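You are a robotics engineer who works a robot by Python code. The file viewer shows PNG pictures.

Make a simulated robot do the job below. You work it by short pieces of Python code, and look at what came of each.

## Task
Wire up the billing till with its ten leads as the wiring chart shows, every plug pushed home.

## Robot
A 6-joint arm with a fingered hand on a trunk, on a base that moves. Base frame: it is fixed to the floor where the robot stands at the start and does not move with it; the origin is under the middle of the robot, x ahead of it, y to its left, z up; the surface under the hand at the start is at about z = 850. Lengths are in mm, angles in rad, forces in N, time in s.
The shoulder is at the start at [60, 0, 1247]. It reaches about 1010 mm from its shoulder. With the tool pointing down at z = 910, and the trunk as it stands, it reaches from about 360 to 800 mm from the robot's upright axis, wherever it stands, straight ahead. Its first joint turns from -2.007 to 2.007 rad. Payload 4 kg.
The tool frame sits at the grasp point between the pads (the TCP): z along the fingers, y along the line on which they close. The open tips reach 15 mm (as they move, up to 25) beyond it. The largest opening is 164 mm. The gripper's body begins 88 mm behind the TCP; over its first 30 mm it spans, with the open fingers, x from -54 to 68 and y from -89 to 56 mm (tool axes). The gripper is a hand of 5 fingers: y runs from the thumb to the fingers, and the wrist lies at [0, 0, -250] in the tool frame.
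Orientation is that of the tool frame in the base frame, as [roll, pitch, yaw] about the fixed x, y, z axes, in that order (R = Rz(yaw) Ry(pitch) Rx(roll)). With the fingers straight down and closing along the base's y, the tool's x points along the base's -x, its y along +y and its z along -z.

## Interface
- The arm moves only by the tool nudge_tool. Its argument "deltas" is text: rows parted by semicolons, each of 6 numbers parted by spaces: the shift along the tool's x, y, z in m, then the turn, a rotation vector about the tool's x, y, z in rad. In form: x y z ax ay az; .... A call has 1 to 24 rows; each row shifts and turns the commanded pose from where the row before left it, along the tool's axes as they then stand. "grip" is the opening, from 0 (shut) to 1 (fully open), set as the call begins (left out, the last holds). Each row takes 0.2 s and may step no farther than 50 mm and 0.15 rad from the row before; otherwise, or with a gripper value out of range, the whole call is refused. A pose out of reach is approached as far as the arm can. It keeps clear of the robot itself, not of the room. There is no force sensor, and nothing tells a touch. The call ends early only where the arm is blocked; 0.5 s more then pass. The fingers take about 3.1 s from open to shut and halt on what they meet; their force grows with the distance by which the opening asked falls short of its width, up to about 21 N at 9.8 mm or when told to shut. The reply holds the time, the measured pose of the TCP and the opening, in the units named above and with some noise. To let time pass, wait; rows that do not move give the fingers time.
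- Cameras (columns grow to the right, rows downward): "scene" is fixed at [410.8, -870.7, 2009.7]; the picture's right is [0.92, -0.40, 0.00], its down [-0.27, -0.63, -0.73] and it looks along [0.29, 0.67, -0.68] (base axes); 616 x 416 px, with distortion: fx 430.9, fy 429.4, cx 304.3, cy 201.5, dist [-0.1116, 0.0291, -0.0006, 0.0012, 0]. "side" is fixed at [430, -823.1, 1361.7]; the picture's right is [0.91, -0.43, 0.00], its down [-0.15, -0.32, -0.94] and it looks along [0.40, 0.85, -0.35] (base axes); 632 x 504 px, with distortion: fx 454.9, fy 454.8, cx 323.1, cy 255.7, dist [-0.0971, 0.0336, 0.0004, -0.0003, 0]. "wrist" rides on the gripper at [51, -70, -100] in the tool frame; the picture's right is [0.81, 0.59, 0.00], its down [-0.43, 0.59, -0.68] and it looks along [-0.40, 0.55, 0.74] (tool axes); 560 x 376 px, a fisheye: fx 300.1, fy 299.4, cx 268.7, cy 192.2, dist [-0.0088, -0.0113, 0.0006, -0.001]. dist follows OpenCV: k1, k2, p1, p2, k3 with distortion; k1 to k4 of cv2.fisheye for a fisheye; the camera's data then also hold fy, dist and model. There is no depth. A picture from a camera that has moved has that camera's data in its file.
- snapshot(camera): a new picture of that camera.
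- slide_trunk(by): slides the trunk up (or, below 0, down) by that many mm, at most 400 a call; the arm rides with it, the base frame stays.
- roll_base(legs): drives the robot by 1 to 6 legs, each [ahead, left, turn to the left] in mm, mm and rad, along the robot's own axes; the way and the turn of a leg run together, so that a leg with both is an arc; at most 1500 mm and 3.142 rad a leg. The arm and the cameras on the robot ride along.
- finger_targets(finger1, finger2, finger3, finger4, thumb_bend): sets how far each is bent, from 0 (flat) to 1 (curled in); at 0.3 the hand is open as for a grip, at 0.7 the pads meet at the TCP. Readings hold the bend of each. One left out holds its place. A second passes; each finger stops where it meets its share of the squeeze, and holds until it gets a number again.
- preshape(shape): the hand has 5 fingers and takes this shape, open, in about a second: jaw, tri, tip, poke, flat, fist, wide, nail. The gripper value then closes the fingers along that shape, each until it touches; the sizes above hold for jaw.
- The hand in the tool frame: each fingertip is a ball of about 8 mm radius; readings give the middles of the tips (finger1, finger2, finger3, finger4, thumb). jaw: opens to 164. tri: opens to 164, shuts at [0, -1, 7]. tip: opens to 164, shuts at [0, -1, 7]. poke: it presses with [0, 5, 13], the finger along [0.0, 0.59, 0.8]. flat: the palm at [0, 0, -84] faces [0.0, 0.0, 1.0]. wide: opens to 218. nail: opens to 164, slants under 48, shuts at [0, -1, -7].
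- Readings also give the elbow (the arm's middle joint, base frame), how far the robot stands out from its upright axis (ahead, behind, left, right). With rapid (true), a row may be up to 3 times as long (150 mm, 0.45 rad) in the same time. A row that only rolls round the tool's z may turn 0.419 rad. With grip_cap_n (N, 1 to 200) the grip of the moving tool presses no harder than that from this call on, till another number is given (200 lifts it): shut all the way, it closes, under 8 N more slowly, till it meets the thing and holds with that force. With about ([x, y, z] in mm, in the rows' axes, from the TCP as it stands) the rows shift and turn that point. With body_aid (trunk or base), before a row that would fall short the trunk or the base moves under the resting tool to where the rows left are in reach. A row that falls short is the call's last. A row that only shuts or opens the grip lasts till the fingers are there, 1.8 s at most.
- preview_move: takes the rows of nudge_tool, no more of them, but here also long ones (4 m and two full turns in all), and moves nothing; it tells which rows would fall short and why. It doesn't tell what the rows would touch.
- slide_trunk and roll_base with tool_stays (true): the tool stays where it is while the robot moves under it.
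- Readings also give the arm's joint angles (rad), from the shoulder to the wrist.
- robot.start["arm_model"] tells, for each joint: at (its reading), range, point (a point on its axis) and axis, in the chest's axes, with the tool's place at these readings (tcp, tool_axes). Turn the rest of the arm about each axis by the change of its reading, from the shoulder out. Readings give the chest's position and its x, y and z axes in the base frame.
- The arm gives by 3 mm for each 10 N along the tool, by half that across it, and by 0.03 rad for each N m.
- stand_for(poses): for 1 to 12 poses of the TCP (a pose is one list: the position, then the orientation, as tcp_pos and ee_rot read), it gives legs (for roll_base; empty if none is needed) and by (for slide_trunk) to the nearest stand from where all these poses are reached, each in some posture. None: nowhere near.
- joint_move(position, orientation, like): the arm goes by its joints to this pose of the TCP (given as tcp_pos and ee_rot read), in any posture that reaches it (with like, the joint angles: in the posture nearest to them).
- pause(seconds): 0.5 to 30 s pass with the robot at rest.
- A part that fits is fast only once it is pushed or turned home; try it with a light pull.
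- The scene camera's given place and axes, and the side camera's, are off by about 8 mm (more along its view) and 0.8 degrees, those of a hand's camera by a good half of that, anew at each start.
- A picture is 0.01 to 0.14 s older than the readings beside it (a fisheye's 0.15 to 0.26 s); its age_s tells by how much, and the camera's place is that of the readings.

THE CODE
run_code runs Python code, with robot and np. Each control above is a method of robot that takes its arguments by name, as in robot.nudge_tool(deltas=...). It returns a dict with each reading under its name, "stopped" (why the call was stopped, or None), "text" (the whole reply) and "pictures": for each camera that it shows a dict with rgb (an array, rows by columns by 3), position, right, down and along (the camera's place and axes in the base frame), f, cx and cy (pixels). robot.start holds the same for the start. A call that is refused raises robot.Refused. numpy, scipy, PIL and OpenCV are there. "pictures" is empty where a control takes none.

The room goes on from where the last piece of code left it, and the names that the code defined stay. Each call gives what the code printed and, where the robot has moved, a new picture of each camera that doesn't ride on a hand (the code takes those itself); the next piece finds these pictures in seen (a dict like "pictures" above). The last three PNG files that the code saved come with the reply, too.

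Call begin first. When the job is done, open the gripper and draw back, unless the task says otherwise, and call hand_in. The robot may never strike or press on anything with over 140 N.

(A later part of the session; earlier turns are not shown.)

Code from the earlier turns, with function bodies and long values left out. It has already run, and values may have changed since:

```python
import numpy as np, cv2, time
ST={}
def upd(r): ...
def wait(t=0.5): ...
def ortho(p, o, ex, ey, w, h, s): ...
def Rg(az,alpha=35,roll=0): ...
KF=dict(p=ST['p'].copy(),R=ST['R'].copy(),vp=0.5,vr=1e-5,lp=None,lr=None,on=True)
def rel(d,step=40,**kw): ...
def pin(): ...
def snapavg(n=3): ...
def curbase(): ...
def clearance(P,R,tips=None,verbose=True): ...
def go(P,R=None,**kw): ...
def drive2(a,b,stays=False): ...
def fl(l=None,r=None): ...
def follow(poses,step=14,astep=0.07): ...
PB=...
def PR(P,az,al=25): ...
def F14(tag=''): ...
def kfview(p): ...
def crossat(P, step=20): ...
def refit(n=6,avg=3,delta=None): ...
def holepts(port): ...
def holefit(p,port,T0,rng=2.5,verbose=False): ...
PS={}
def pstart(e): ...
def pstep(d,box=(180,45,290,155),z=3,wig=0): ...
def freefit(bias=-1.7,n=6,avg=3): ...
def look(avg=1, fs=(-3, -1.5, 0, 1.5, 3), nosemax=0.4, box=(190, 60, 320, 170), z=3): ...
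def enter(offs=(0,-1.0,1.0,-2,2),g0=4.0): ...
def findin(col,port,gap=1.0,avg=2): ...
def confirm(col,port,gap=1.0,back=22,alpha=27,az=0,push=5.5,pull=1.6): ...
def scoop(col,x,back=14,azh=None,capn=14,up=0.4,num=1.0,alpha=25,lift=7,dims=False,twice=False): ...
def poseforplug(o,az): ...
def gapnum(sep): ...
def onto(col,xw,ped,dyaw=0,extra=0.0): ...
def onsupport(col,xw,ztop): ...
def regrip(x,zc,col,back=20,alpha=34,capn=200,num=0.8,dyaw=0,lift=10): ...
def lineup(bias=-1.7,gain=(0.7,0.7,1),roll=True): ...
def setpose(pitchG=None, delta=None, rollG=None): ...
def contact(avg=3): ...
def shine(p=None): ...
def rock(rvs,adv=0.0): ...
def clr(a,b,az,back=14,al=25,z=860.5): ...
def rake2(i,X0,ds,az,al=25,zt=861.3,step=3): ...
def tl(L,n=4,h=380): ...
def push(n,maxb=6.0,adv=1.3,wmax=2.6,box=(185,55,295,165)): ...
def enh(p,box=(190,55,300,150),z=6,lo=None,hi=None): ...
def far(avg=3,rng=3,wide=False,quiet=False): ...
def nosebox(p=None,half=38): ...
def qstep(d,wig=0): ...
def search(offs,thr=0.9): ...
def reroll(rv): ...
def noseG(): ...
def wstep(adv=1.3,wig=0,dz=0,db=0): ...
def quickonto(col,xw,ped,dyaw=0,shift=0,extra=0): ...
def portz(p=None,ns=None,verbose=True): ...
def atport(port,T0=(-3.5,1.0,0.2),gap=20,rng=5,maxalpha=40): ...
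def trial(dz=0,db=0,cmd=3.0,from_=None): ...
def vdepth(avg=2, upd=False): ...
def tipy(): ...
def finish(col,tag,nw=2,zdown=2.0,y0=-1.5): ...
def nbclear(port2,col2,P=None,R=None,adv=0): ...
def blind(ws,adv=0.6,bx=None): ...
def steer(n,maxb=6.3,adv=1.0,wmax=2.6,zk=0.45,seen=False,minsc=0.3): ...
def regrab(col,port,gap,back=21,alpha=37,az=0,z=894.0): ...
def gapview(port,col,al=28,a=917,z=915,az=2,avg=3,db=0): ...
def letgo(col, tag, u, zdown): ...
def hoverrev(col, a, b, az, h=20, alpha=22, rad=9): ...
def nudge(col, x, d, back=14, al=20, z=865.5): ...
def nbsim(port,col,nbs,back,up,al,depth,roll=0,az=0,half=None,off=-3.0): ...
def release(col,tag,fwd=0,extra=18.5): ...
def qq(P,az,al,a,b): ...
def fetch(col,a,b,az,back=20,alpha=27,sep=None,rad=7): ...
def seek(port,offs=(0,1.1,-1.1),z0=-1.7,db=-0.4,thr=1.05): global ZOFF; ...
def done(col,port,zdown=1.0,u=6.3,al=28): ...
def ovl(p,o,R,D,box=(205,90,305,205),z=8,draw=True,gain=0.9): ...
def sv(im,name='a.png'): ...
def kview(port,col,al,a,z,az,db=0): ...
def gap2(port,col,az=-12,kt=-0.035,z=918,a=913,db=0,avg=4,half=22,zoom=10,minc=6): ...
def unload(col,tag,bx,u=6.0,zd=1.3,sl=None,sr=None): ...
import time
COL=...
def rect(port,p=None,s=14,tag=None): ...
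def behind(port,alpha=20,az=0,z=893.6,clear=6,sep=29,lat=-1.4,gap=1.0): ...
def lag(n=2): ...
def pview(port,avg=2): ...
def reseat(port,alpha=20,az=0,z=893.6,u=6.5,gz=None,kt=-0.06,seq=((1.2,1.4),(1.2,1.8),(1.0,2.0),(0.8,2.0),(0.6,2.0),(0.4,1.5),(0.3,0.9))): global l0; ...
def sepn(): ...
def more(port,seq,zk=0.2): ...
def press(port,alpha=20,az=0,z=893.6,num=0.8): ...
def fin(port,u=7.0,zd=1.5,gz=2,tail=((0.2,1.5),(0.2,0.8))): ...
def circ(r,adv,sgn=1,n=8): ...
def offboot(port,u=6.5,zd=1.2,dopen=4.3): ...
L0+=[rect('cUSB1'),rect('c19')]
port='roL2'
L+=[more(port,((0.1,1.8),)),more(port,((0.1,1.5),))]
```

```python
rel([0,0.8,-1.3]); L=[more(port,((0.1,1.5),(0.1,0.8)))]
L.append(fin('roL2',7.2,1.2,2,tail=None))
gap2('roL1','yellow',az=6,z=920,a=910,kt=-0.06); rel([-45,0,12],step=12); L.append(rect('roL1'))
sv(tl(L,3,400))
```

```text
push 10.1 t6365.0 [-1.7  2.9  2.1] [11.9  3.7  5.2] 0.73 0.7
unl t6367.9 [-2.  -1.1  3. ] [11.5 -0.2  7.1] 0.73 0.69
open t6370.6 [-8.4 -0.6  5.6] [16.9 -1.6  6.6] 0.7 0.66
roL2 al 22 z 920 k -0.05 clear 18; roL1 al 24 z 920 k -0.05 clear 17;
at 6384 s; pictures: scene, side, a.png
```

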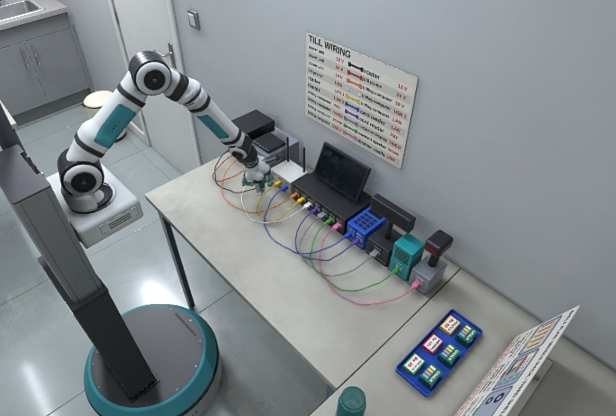

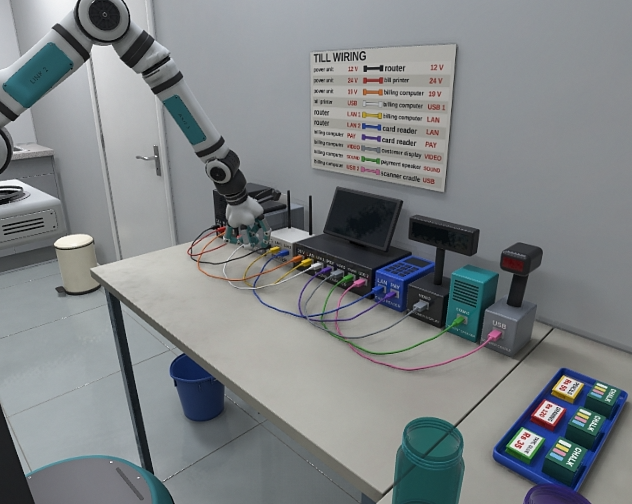

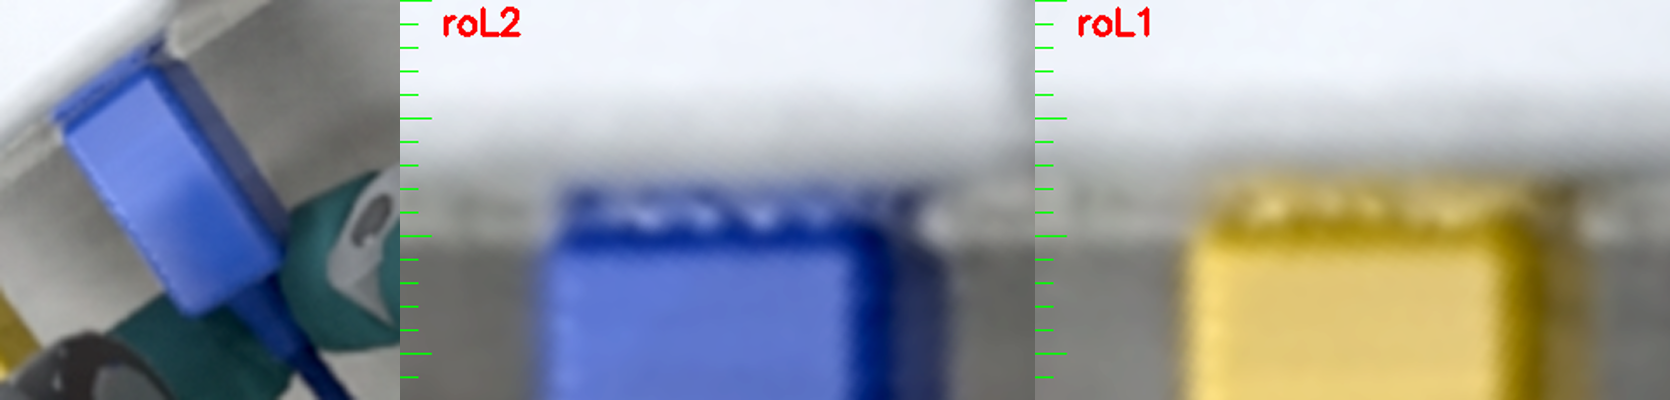

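```python
follow([PR((800,150,960),12,23)],step=18,astep=0.08); wait()
crossat((790,200,960))
follow([PR((800,380,955),0,28),PR((838,402,940),0,32)],step=18,astep=0.08); wait()
SG=[1]
def more(port,seq,zk=0.3):
    for adv,w in seq:
        rel([0,0,zk*adv]); SG[0]*=-1; circ(w,adv,SG[0]); wait(); PS['tot']+=adv
        if sepn()<13: print('SLIP'); break
    F14('push %.1f'%PS['tot']); return pview(port)
port='pu12'; old=rect(port,tag='before')
L=press(port,alpha=32,num=0.73,z=893.3)
print(nbclear('pu24','red'),clearance(pin(),KF['R'],verbose=False))
sv(tl([old]+L,4,400))
```

```text
cross at [790 200 960] az 2.8 alpha 25.0
[-0.04  0.51  2.19  1.8  -0.11  1.57]
pu12 clear 8.6
plug front at [932.6 401.6 892.4] sc 0.47
plug front at [932.2 401.2 892.8] sc 0.46
plug front at [931.1 401.4 894.5] sc 0.42
balls [-40.   -0.4  -1. ] [-0.38  0.89  1.74  1.54 -0.22  1.97]
clamp t6409.8 [-8.2 -2.4  5.5] [ 8.3 -3.3  5.4] 0.7 0.7
push 7.4 t6421.3 [-6.   0.2  4. ] [9.1 0.  6.2] 0.71 0.7
push 9.3 t6430.9 [-5.9  1.3  3.7] [9.4 0.6 5.3] 0.72 0.7
(np.float64(9.3), 0) 15.5
at 6431 s; pictures: scene, side, a.png
```

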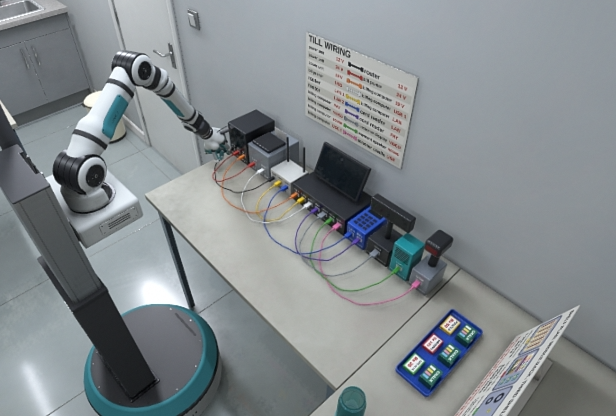

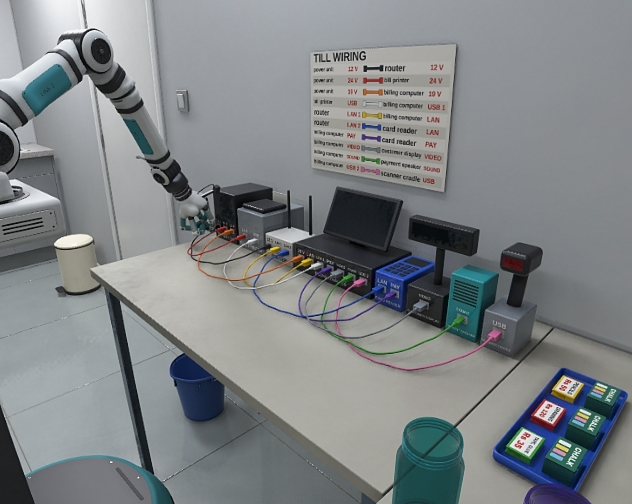

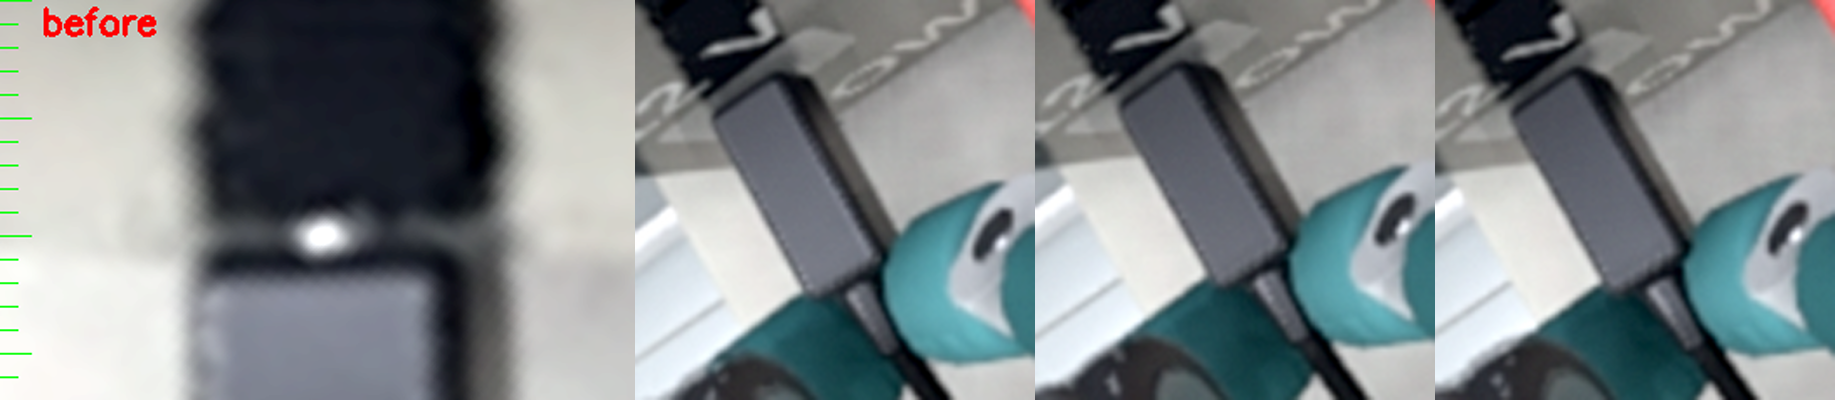

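```python
rel([0,-0.9,0.4]); more(port,((0.3,2.0),(0.2,1.8),(0.1,1.2),(0.1,0.7)))
offboot(port,7.0,1.7); rel([0,0,8])
L=[old]
for pt in ('pu12','pu24','pu19'):
    gap2(pt,COL[pt],az=0,z=928,a=906,kt=-0.05); L.append(rect(pt))
rel([-60,0,15],step=12)
sv(tl(L,4,300))
```

```text
push 10.0 t6443.6 [-6.2  2.4  4.1] [7.9 2.  5. ] 0.72 0.71
unl t6446.5 [-6.2 -1.8  3.7] [ 8.1 -1.2  6.8] 0.71 0.7
open t6449.8 [-12.   -3.7   6.1] [12.9 -4.1  6.4] 0.68 0.67
pu12 al 20 z 928 k -0.06 clear 17; pu24 al 20 z 928 k -0.05 clear 17; pu19 al 20 z 928 k -0.05 clear 18;
at 6466 s; pictures: scene, side, a.png
```

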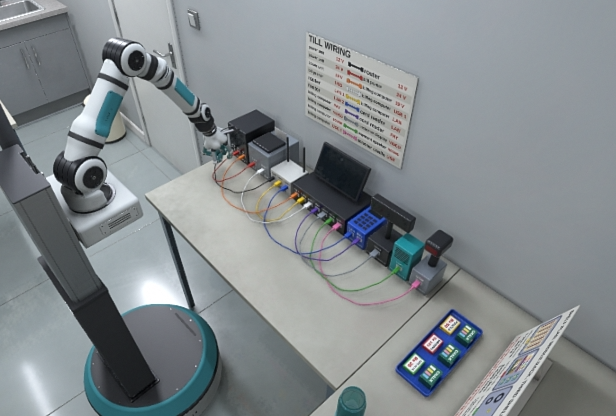

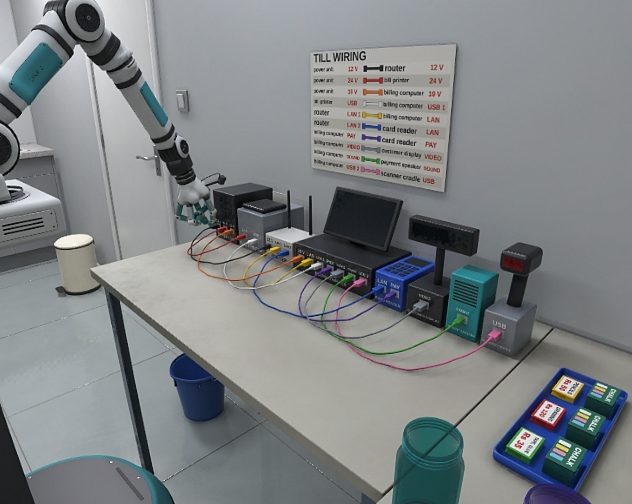

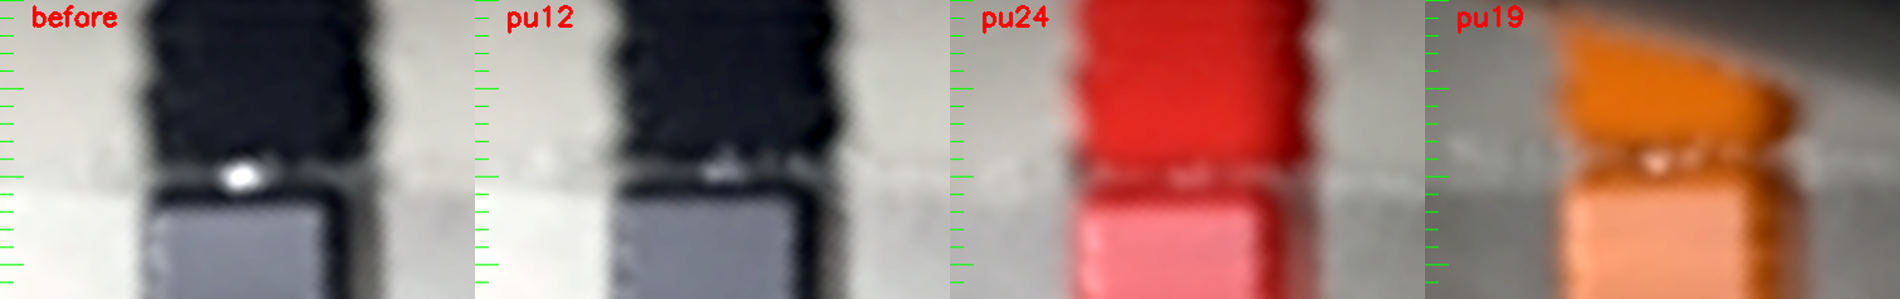

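```python
follow([PR((815,330,960),-3,21)],step=18,astep=0.08); wait()
drive2(208,-20)
follow([PR((838,248,945),0,22)],step=18,astep=0.08); wait()
port='pr24'; old=rect(port,tag='before')
L=press(port,alpha=22,num=0.73,z=893.3)
sv(tl([old]+L,4,400))
```

```text
t 6470.4 p [814.22 138.7  964.7 ] z [ 0.36 -0.02 -0.93] y [-0.93  0.05 -0.36] q [-0.286, 0.602, 0.0, 1.99, 2.555, -0.25, 0.932] base [217.6  -16.6    0.04] chest 1254.4
pr24 clear 14.7
plug front at [931.8 248.6 894.8] sc 0.54
plug front at [931.8 249.2 892.4] sc 0.46
plug front at [930.6 248.3 893.8] sc 0.48
balls [-39.6  -0.2  -0.6] [-0.42  0.93  1.58  2.59 -0.33  0.95]
clamp t6487.9 [-7.2 -1.7  5.9] [ 8.8 -2.4  5.5] 0.7 0.69
push 7.4 t6499.1 [-7.2  1.2  4.4] [9.5 0.7 4.8] 0.71 0.7
push 9.3 t6508.9 [-7.2  1.2  4.4] [9.5 0.7 4.8] 0.71 0.7
at 6509 s; pictures: scene, side, a.png
```

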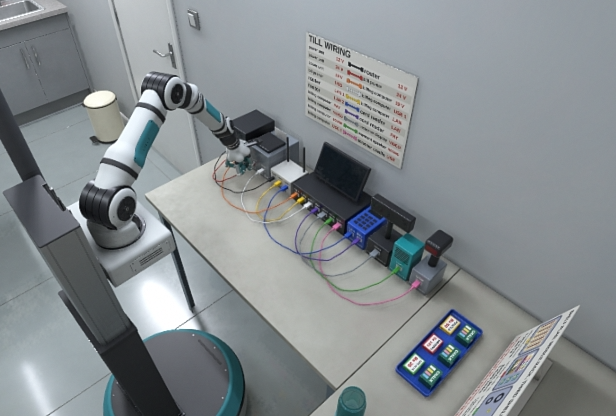

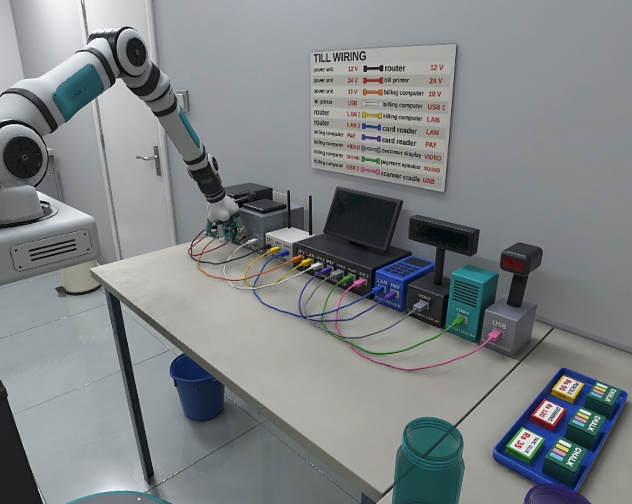

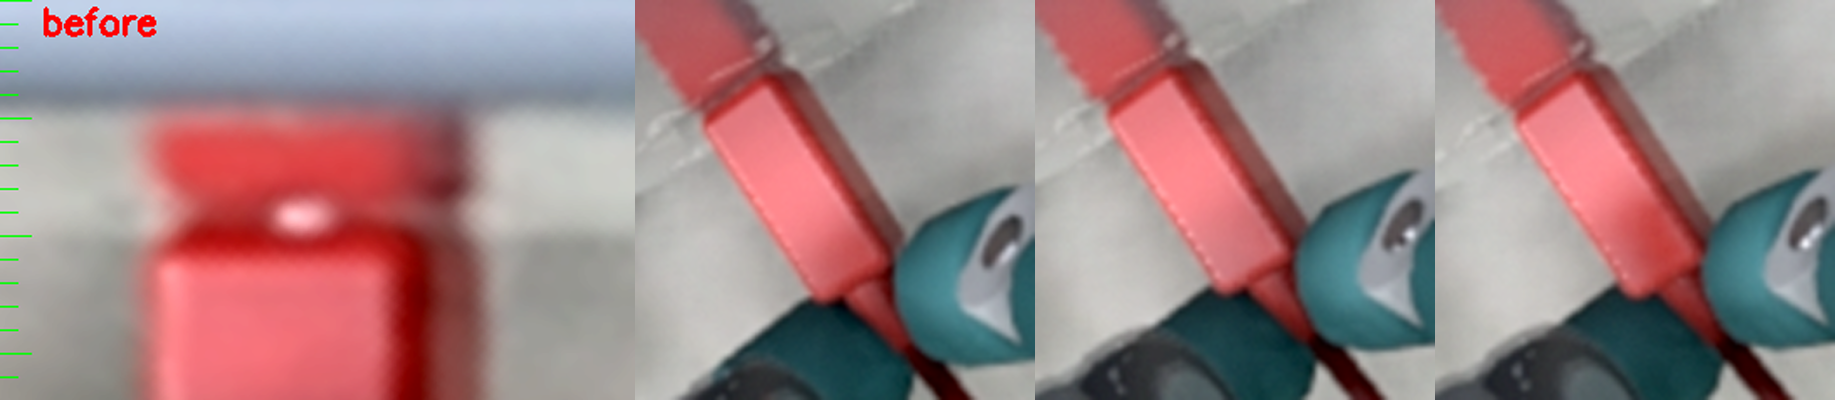

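```python
L0=[fin(port,7.0,1.6,-4,tail=((0.1,1.4),(0.1,0.7)))]
port='prUSB'; old=rect(port,tag='before')
follow([PR((850,188,940),0,21)],step=18,astep=0.08); wait()
L=press(port,alpha=21,num=0.73,z=893.3)
sv(tl(L0+[old]+L,5,330))
```

```text
push 9.5 t6515.3 [-7.2  1.2  4.4] [9.2 2.  5.6] 0.71 0.7
unl t6518.2 [-6.9 -0.5  6.3] [ 9.  -1.6  6. ] 0.71 0.7
open t6521.2 [-11.9  -3.9   7.1] [14.6 -4.1  7.2] 0.68 0.67
pr24 al 21 z 920 k -0.06 clear 18; prUSB clear 12.9
plug front at [932.5 190.  892.7] sc 0.40
plug front at [931.8 189.2 893.2] sc 0.40
plug front at [931.8 189.2 893.6] sc 0.36
balls [-40.6  -0.6  -0.1] [-0.32  0.89  1.66  2.67 -0.28  0.8 ]
clamp t6545.8 [-7.2 -3.   6.1] [ 8.9 -2.8  5.8] 0.7 0.69
push 7.4 t6557.3 [-6.6 -0.5  4.9] [ 9.5 -0.5  6.4] 0.71 0.7
push 9.3 t6566.8 [-8.3  0.9  5.4] [9.3 2.7 6.4] 0.71 0.7
at 6567 s; pictures: scene, side, a.png
```

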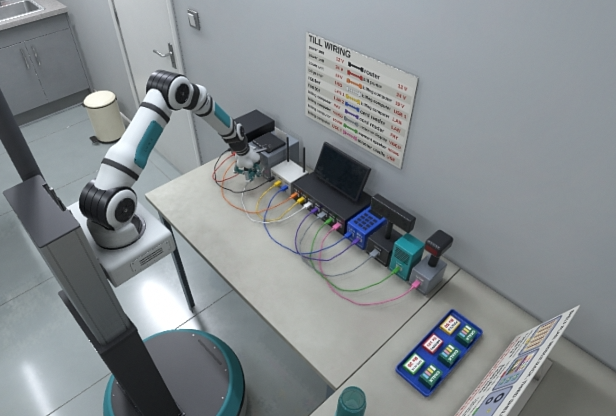

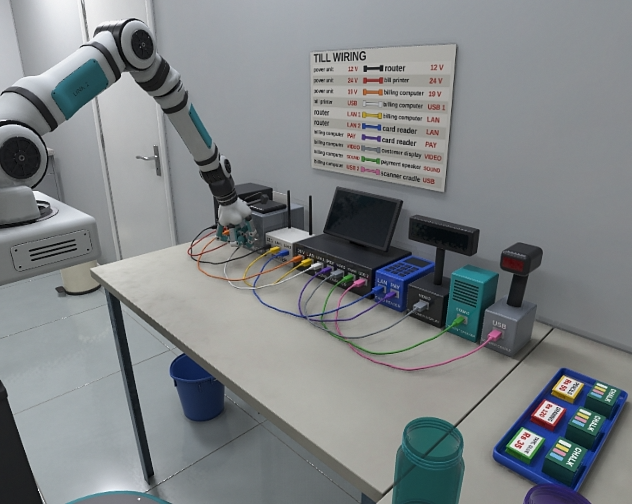

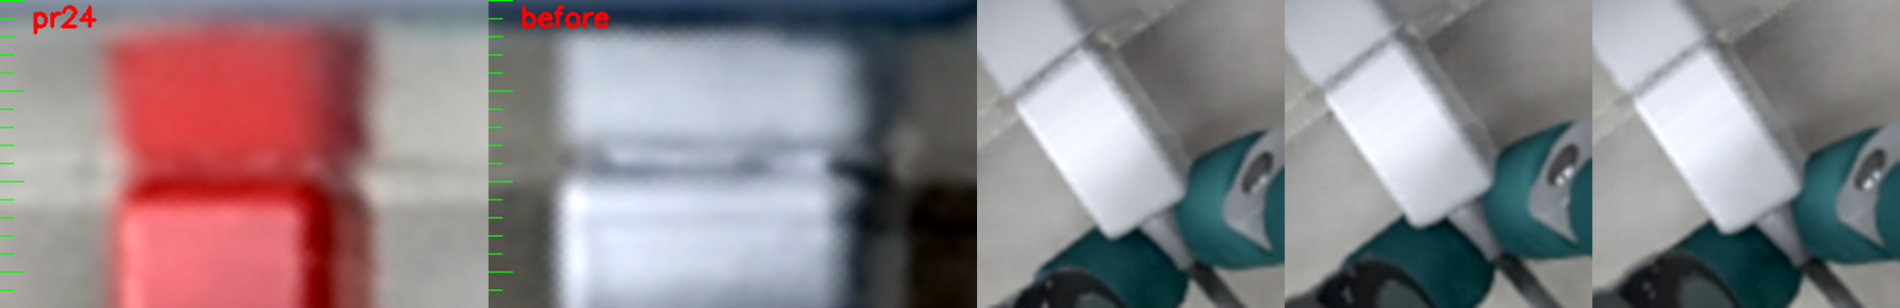

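```python
L0=[fin(port,7.0,1.6,-5,tail=((0.1,1.4),(0.1,0.7)))]
port='ro12'; old=rect(port,tag='before')
follow([PR((850,118,940),-2,21)],step=18,astep=0.08); wait()
L=press(port,alpha=21,az=-1,num=0.73,z=893.3)
print(nbclear('roL1','yellow'))
sv(tl(L0+[old]+L,5,330))
```

```text
push 9.5 t6573.2 [-6.   1.5  4.1] [9.3 2.7 6.4] 0.71 0.7
unl t6576.4 [-6.5 -1.2  5.9] [ 8.7 -2.1  5.8] 0.71 0.69
open t6579.8 [-12.2  -3.5   5.6] [13.2 -4.3  6.4] 0.68 0.67
prUSB al 20 z 920 k -0.06 clear 16; ro12 clear 15.5
plug front at [931.5 121.1 892.8] sc 0.42
plug front at [932.3 120.1 892.7] sc 0.39
plug front at [932.2 119.7 894.2] sc 0.36
balls [-40.7  -0.7  -1.1] [-0.2   0.85  1.74  2.7  -0.21  0.69]
clamp t6606.7 [-8.2 -3.1  5.1] [ 8.7 -2.8  5.4] 0.7 0.69
push 7.4 t6617.8 [-7.   0.8  4.6] [ 9.  -0.8  5.5] 0.71 0.7
push 9.3 t6627.7 [-6.1  0.8  4. ] [8.7 0.8 4.8] 0.72 0.7
(np.float64(9.6), 0)
at 6628 s; pictures: scene, side, a.png
```

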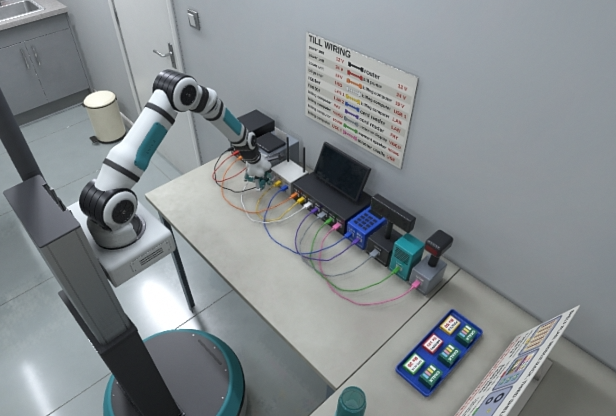

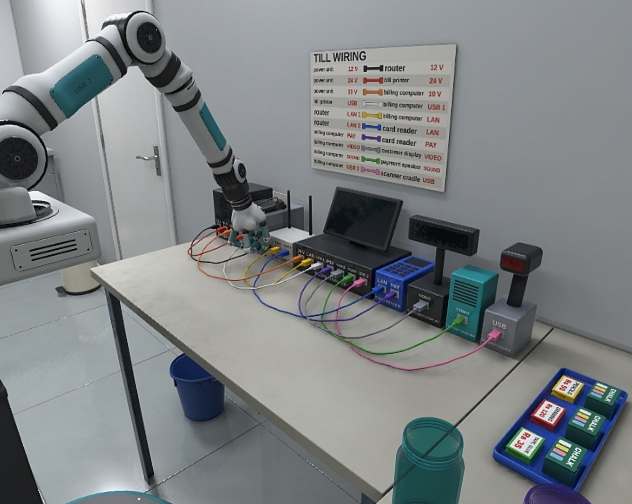

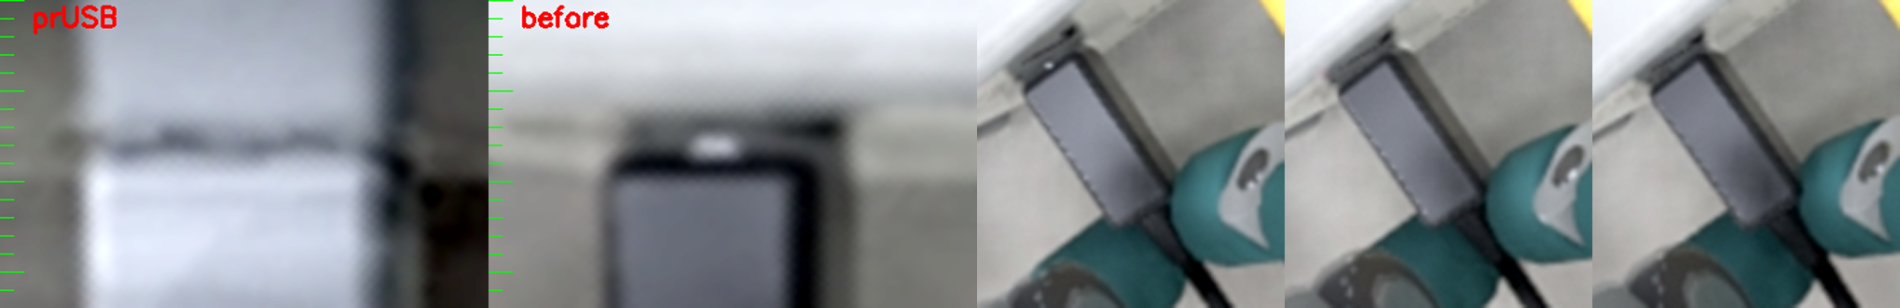

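```python
fin(port,7.0,1.6,-9,tail=((0.1,1.4),(0.1,0.7)))
v=gapnum(31); fl(v,v)
for pt,az in (('prUSB',-5),('pr24',-4)):
    follow([PR((875,PB[pt],934),az,20)],step=16,astep=0.08); gap2(pt,COL[pt],az=az,z=920,a=910,kt=-0.06); rel([-30,0,10],step=12)
follow([PR((835,200,950),-8,20)],step=16,astep=0.08); wait()
drive2(208,-170)
for pt,az in (('roL1',-4),('roL2',-5),('c19',-8)):
    follow([PR((875,PB[pt],934),az,20)],step=16,astep=0.08); gap2(pt,COL[pt],az=az,z=920,a=910,kt=-0.06); rel([-30,0,10],step=12)
rel([-35,0,15],step=12); drive2(208,-315)
for pt,az in (('cLAN',-6),('cUSB1',-6),('cPAY',-6),('cVID',-8),('cSND',-12),('cUSB2',-16)):
    if pt=='cLAN': follow([PR((870,PB[pt],935),az,18)],step=16,astep=0.08)
    gap2(pt,COL[pt],az=az,z=920,a=910,kt=-0.06)
rel([-50,0,15],step=12)
follow([PR((800,-290,955),-18,22)],step=16,astep=0.08); wait()
crossat((800,-300,955))
for pt,az in (('crLAN',14),('crPAY',11),('dVID',4),('sSND',0),('scUSB',-4)):
    follow([PR((860,PB[pt],940),az,28)],step=16,astep=0.08)
    go(np.array([880,PB[pt],925]),step=12)
    gap2(pt,COL[pt],az=az,z=920,a=910,kt=-0.06,minc=8)
    rel([-45,0,10],step=12)
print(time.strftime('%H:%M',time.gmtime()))
sv(tl([rect(k) for k in COL],5,238))
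```

```text
push 9.5 t6634.1 [-6.1  0.8  4. ] [8.7 0.8 4.8] 0.72 0.7
unl t6637.1 [-5.6 -2.3  4. ] [ 9.2 -3.1  5.8] 0.71 0.7
open t6640.0 [-10.9  -2.9   6.9] [14.8 -5.9  6.2] 0.68 0.67
ro12 al 19 z 920 k -0.06 clear 13; prUSB al 20 z 920 k -0.06 clear 17; pr24 al 21 z 920 k -0.06 clear 17; t 6666.5 p [819.15  46.09 954.1 ] z [ 0.34 -0.05 -0.94] y [-0.93  0.13 -0.34] q [-0.4, 0.698, 0.0, 1.836, 2.574, -0.361, 1.093] base [ 206.16 -172.13    0.04] chest 1254.6
roL1 al 21 z 920 k -0.07 clear 17; roL2 al 20 z 920 k -0.05 clear 17; c19 al 18 z 920 k -0.04 clear 16; t 6686.9 p [ 841.18 -163.4   950.1 ] z [ 0.31 -0.04 -0.95] y [-0.94  0.13 -0.31] q [-0.257, 0.7, 0.0, 1.838, 2.742, -0.339, 0.801] base [ 206.17 -312.49    0.05] chest 1254.6
cLAN al 20 z 920 k -0.06 clear 17; cUSB1 al 20 z 920 k -0.06 clear 17; cPAY al 19 z 920 k -0.05 clear 17; cVID al 18 z 920 k -0.05 clear 16; cSND al 17 z 920 k -0.05 clear 13; cUSB2 al 16 z 920 k -0.07 clear 11; cross at [ 800 -300  955] az 1.3 alpha 24.9
[0.09 0.55 2.16 1.46 0.12 1.43]
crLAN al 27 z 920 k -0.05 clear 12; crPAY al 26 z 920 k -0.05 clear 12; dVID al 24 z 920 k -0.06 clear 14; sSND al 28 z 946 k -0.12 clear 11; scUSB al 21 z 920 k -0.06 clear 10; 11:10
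at 6752 s; pictures: scene, side, a.png
```

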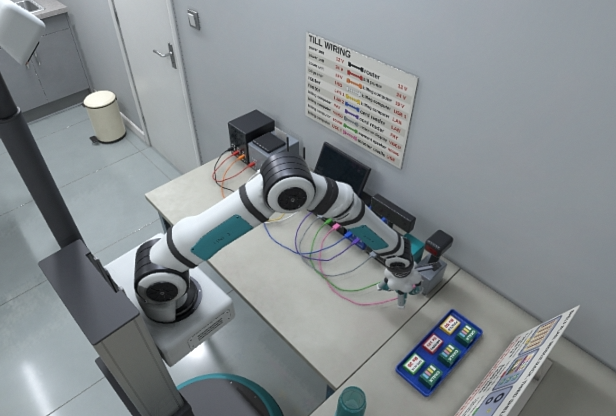

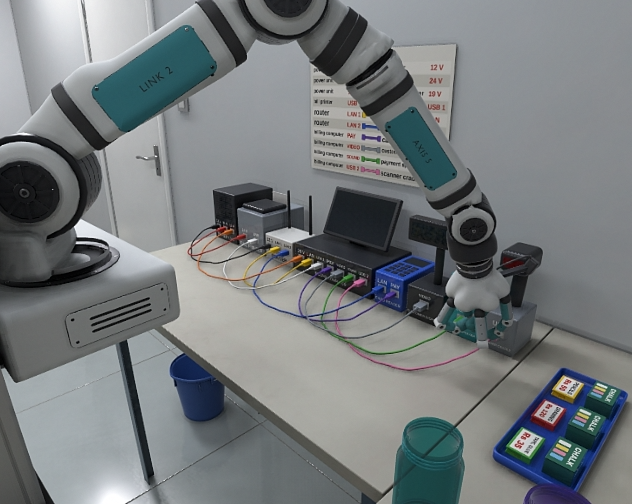

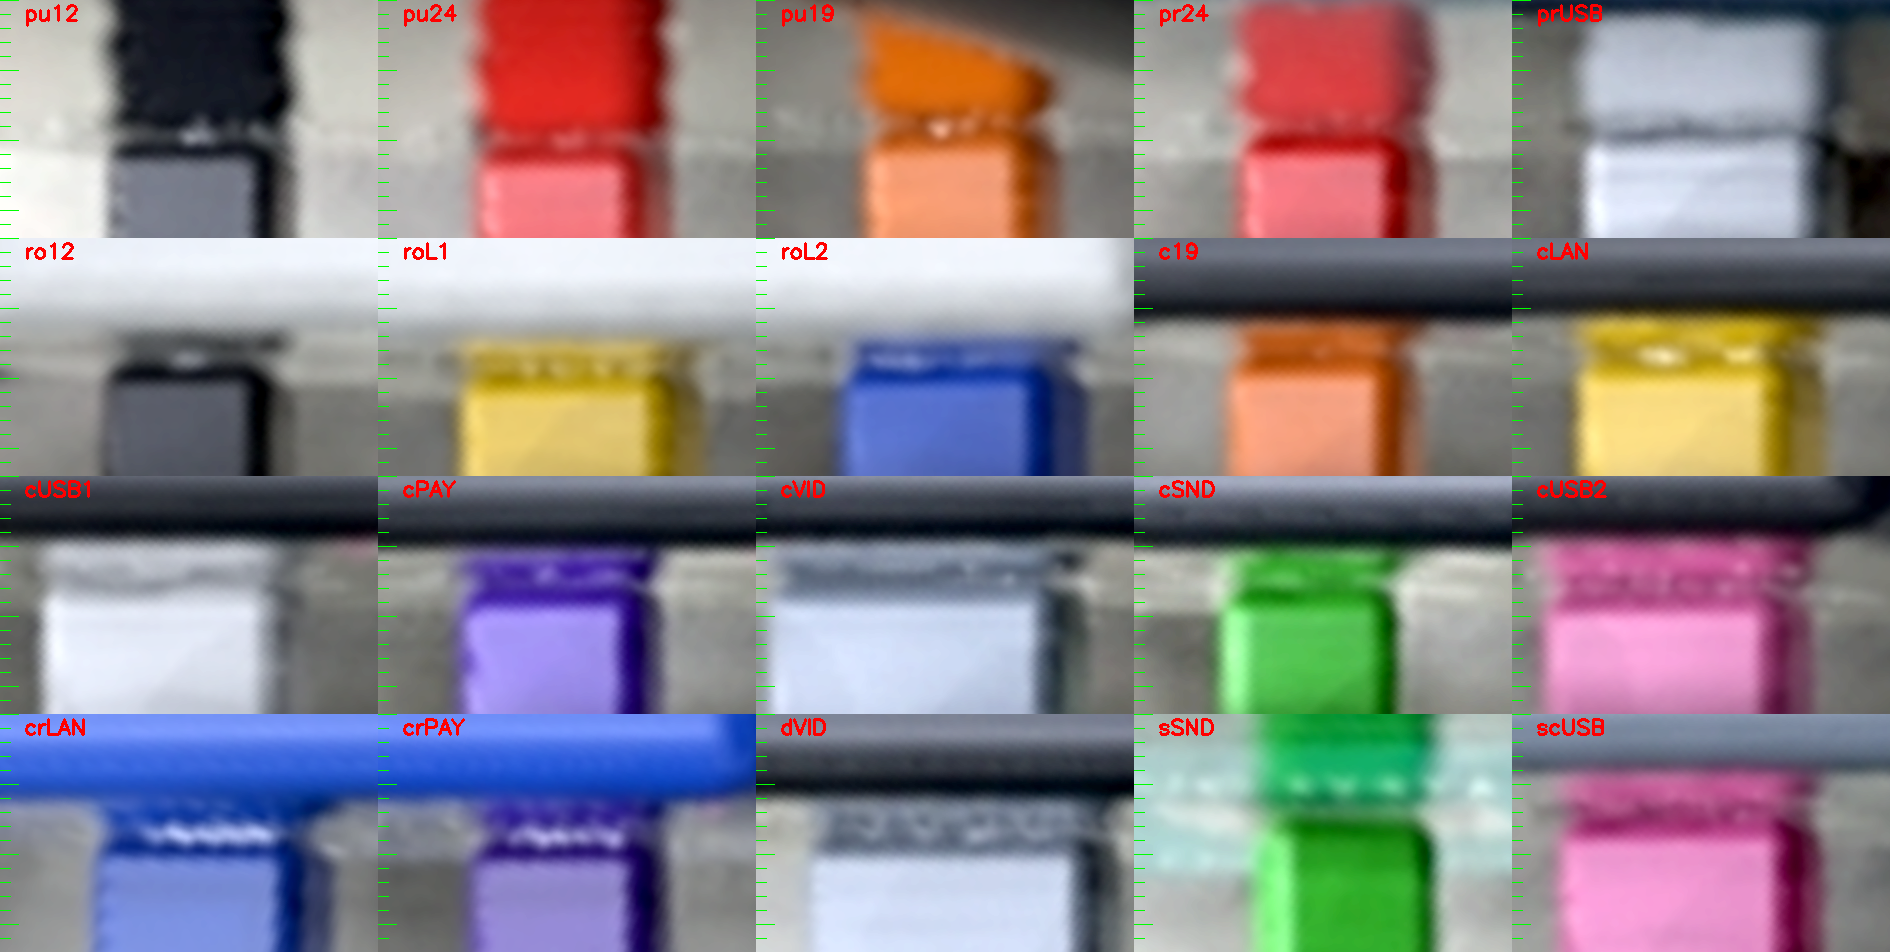

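```python
follow([PR((810,-560,965),0,26),PR((770,-420,1000),8,30)],step=18,astep=0.08); wait()
drive2(150,-120)
L=[]
for P,az,al in (((760,-330,960),10,50),((760,-100,960),25,50)):
    q=qq(P,az,al,*curbase()[:2]); c=clearance(np.array(P,float),Rg(az,al,0),verbose=False); print(q,c)
    if q is not None and c>20:
        follow([PR(P,az,al)],step=20,astep=0.08); wait(); p=kfview(snapavg(2)); L.append(p)
ims_=[np.ascontiguousarray(ortho(p,[934,b0,945],[0,-1,0],[0,0,-1],w,100,4)) for p,b0,w in zip(L,(-190,160),(460,460))]
sv(np.vstack(ims_))
```

```text
t 6758.5 p [ 704.82 -224.12 1003.9 ] z [ 0.49  0.07 -0.87] y [-0.86 -0.12 -0.5 ] q [0.38, 0.4, 0.0, 2.271, 1.581, 0.229, 1.143] base [ 150.45 -114.22    0.05] chest 1254.3
[0.67, 0.74, 2.07, 2.07, 0.67, 0.38] 168.8
[0.24, 0.67, 2.25, 2.37, 0.7, 0.2] 165.1
at 6766 s; pictures: scene, side, a.png
```

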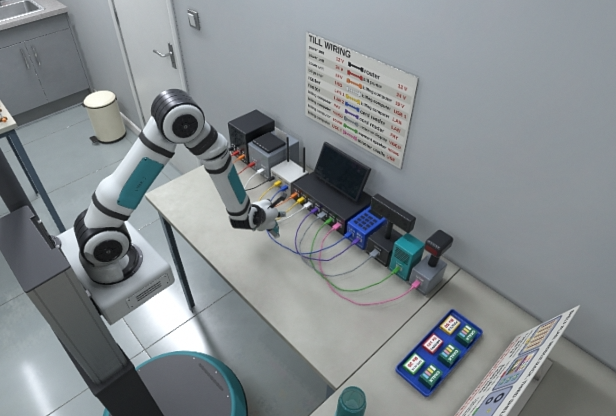

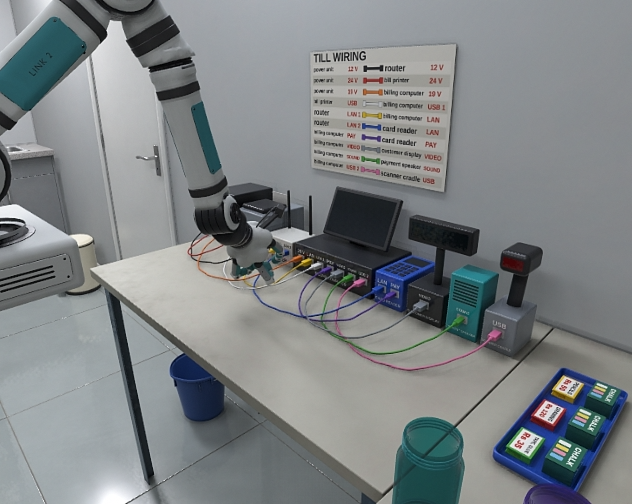

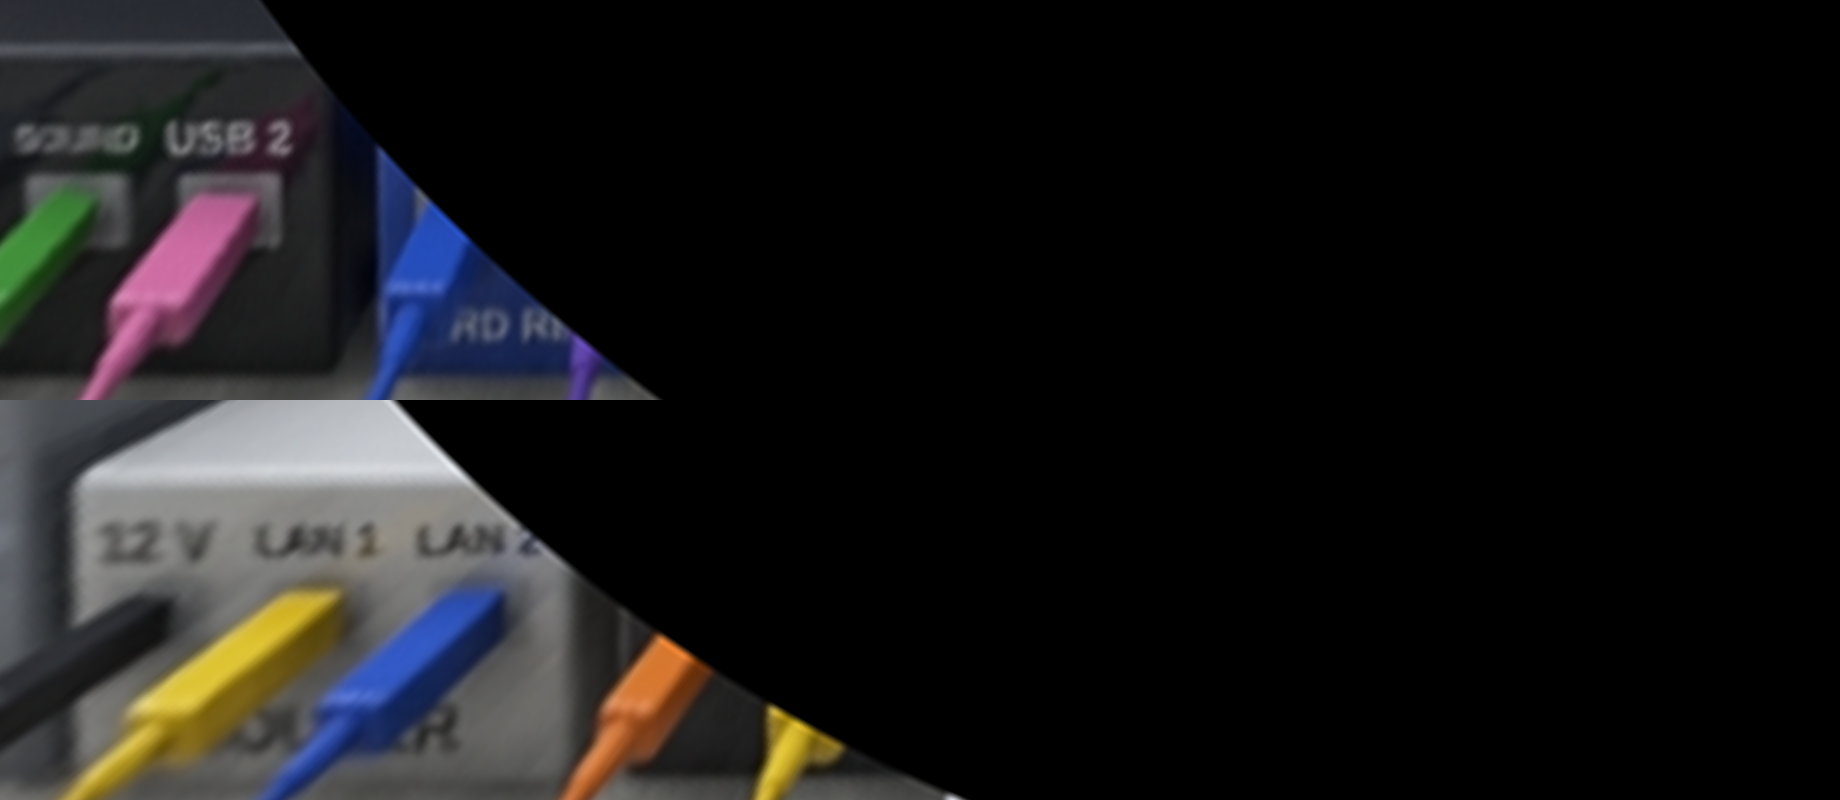

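```python
follow([PR((720,-100,1020),25,30),PR((680,-100,1080),25,15)],step=20,astep=0.08); wait()
drive2(0,-60)
upd(robot.preshape(shape='jaw')); upd(robot.nudge_tool(deltas='0 0 0 0 0 0; 0 0 0 0 0 0',grip=1.0,grip_cap_n=200)); upd(robot.pause(seconds=3))
print(ST['r']['text'][:400])
ps=[robot.snapshot(camera='side')['pictures']['side']['rgb'].astype(np.float32) for i in range(4)]; im=np.mean(ps,0).astype(np.uint8)
sv(cv2.resize(im[35:200,300:470],None,fx=6,fy=6,interpolation=cv2.INTER_CUBIC),'a.png')
sv(cv2.resize(im[170:385,175:545],None,fx=5,fy=5,interpolation=cv2.INTER_CUBIC),'b.png')
s0=robot.start['pictures']['scene']['rgb']; s1=robot.snapshot(camera='scene')['pictures']['scene']['rgb']
sv(cv2.resize(np.hstack([s0,s1]),None,fx=1.5,fy=1.5,interpolation=cv2.INTER_CUBIC),'c.png')
```

```text
t 6771.1 p [ 521.87  -45.9  1083.7 ] z [ 0.24  0.11 -0.97] y [-0.88 -0.41 -0.26] q [0.089, 0.176, 0.0, 2.215, 0.239, 0.525, 2.473] base [ -6.29 -63.16   0.04] chest 1253.0
time: 6775.5
tcp_pos: [507.8, 128.8, 1083.7]
ee_rot: [-2.879, 0.001, -0.801]
grip_width: 163.8
shape: jaw
bend: [0.3, 0.3, 0.3, 0.3, 0.3]
fingertips: [[85.5, -28.3, 6.5], [53.4, 72.1, 6.8], [-52.8, 73.0, 6.8], [-84.8, -27.6, 7.1], [-0.5, -90.7, 5.6]]
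joint angles: [0.089, 0.176, 0.0, 2.215, 0.239, 0.525, 2.473]
elbow: [169.3, -7.2, 1595.9]
trunk travel left (down, up): [-782.0, 208.0]
robot x, y,
at 6776 s; pictures: scene, side, a.png, b.png, c.png
```

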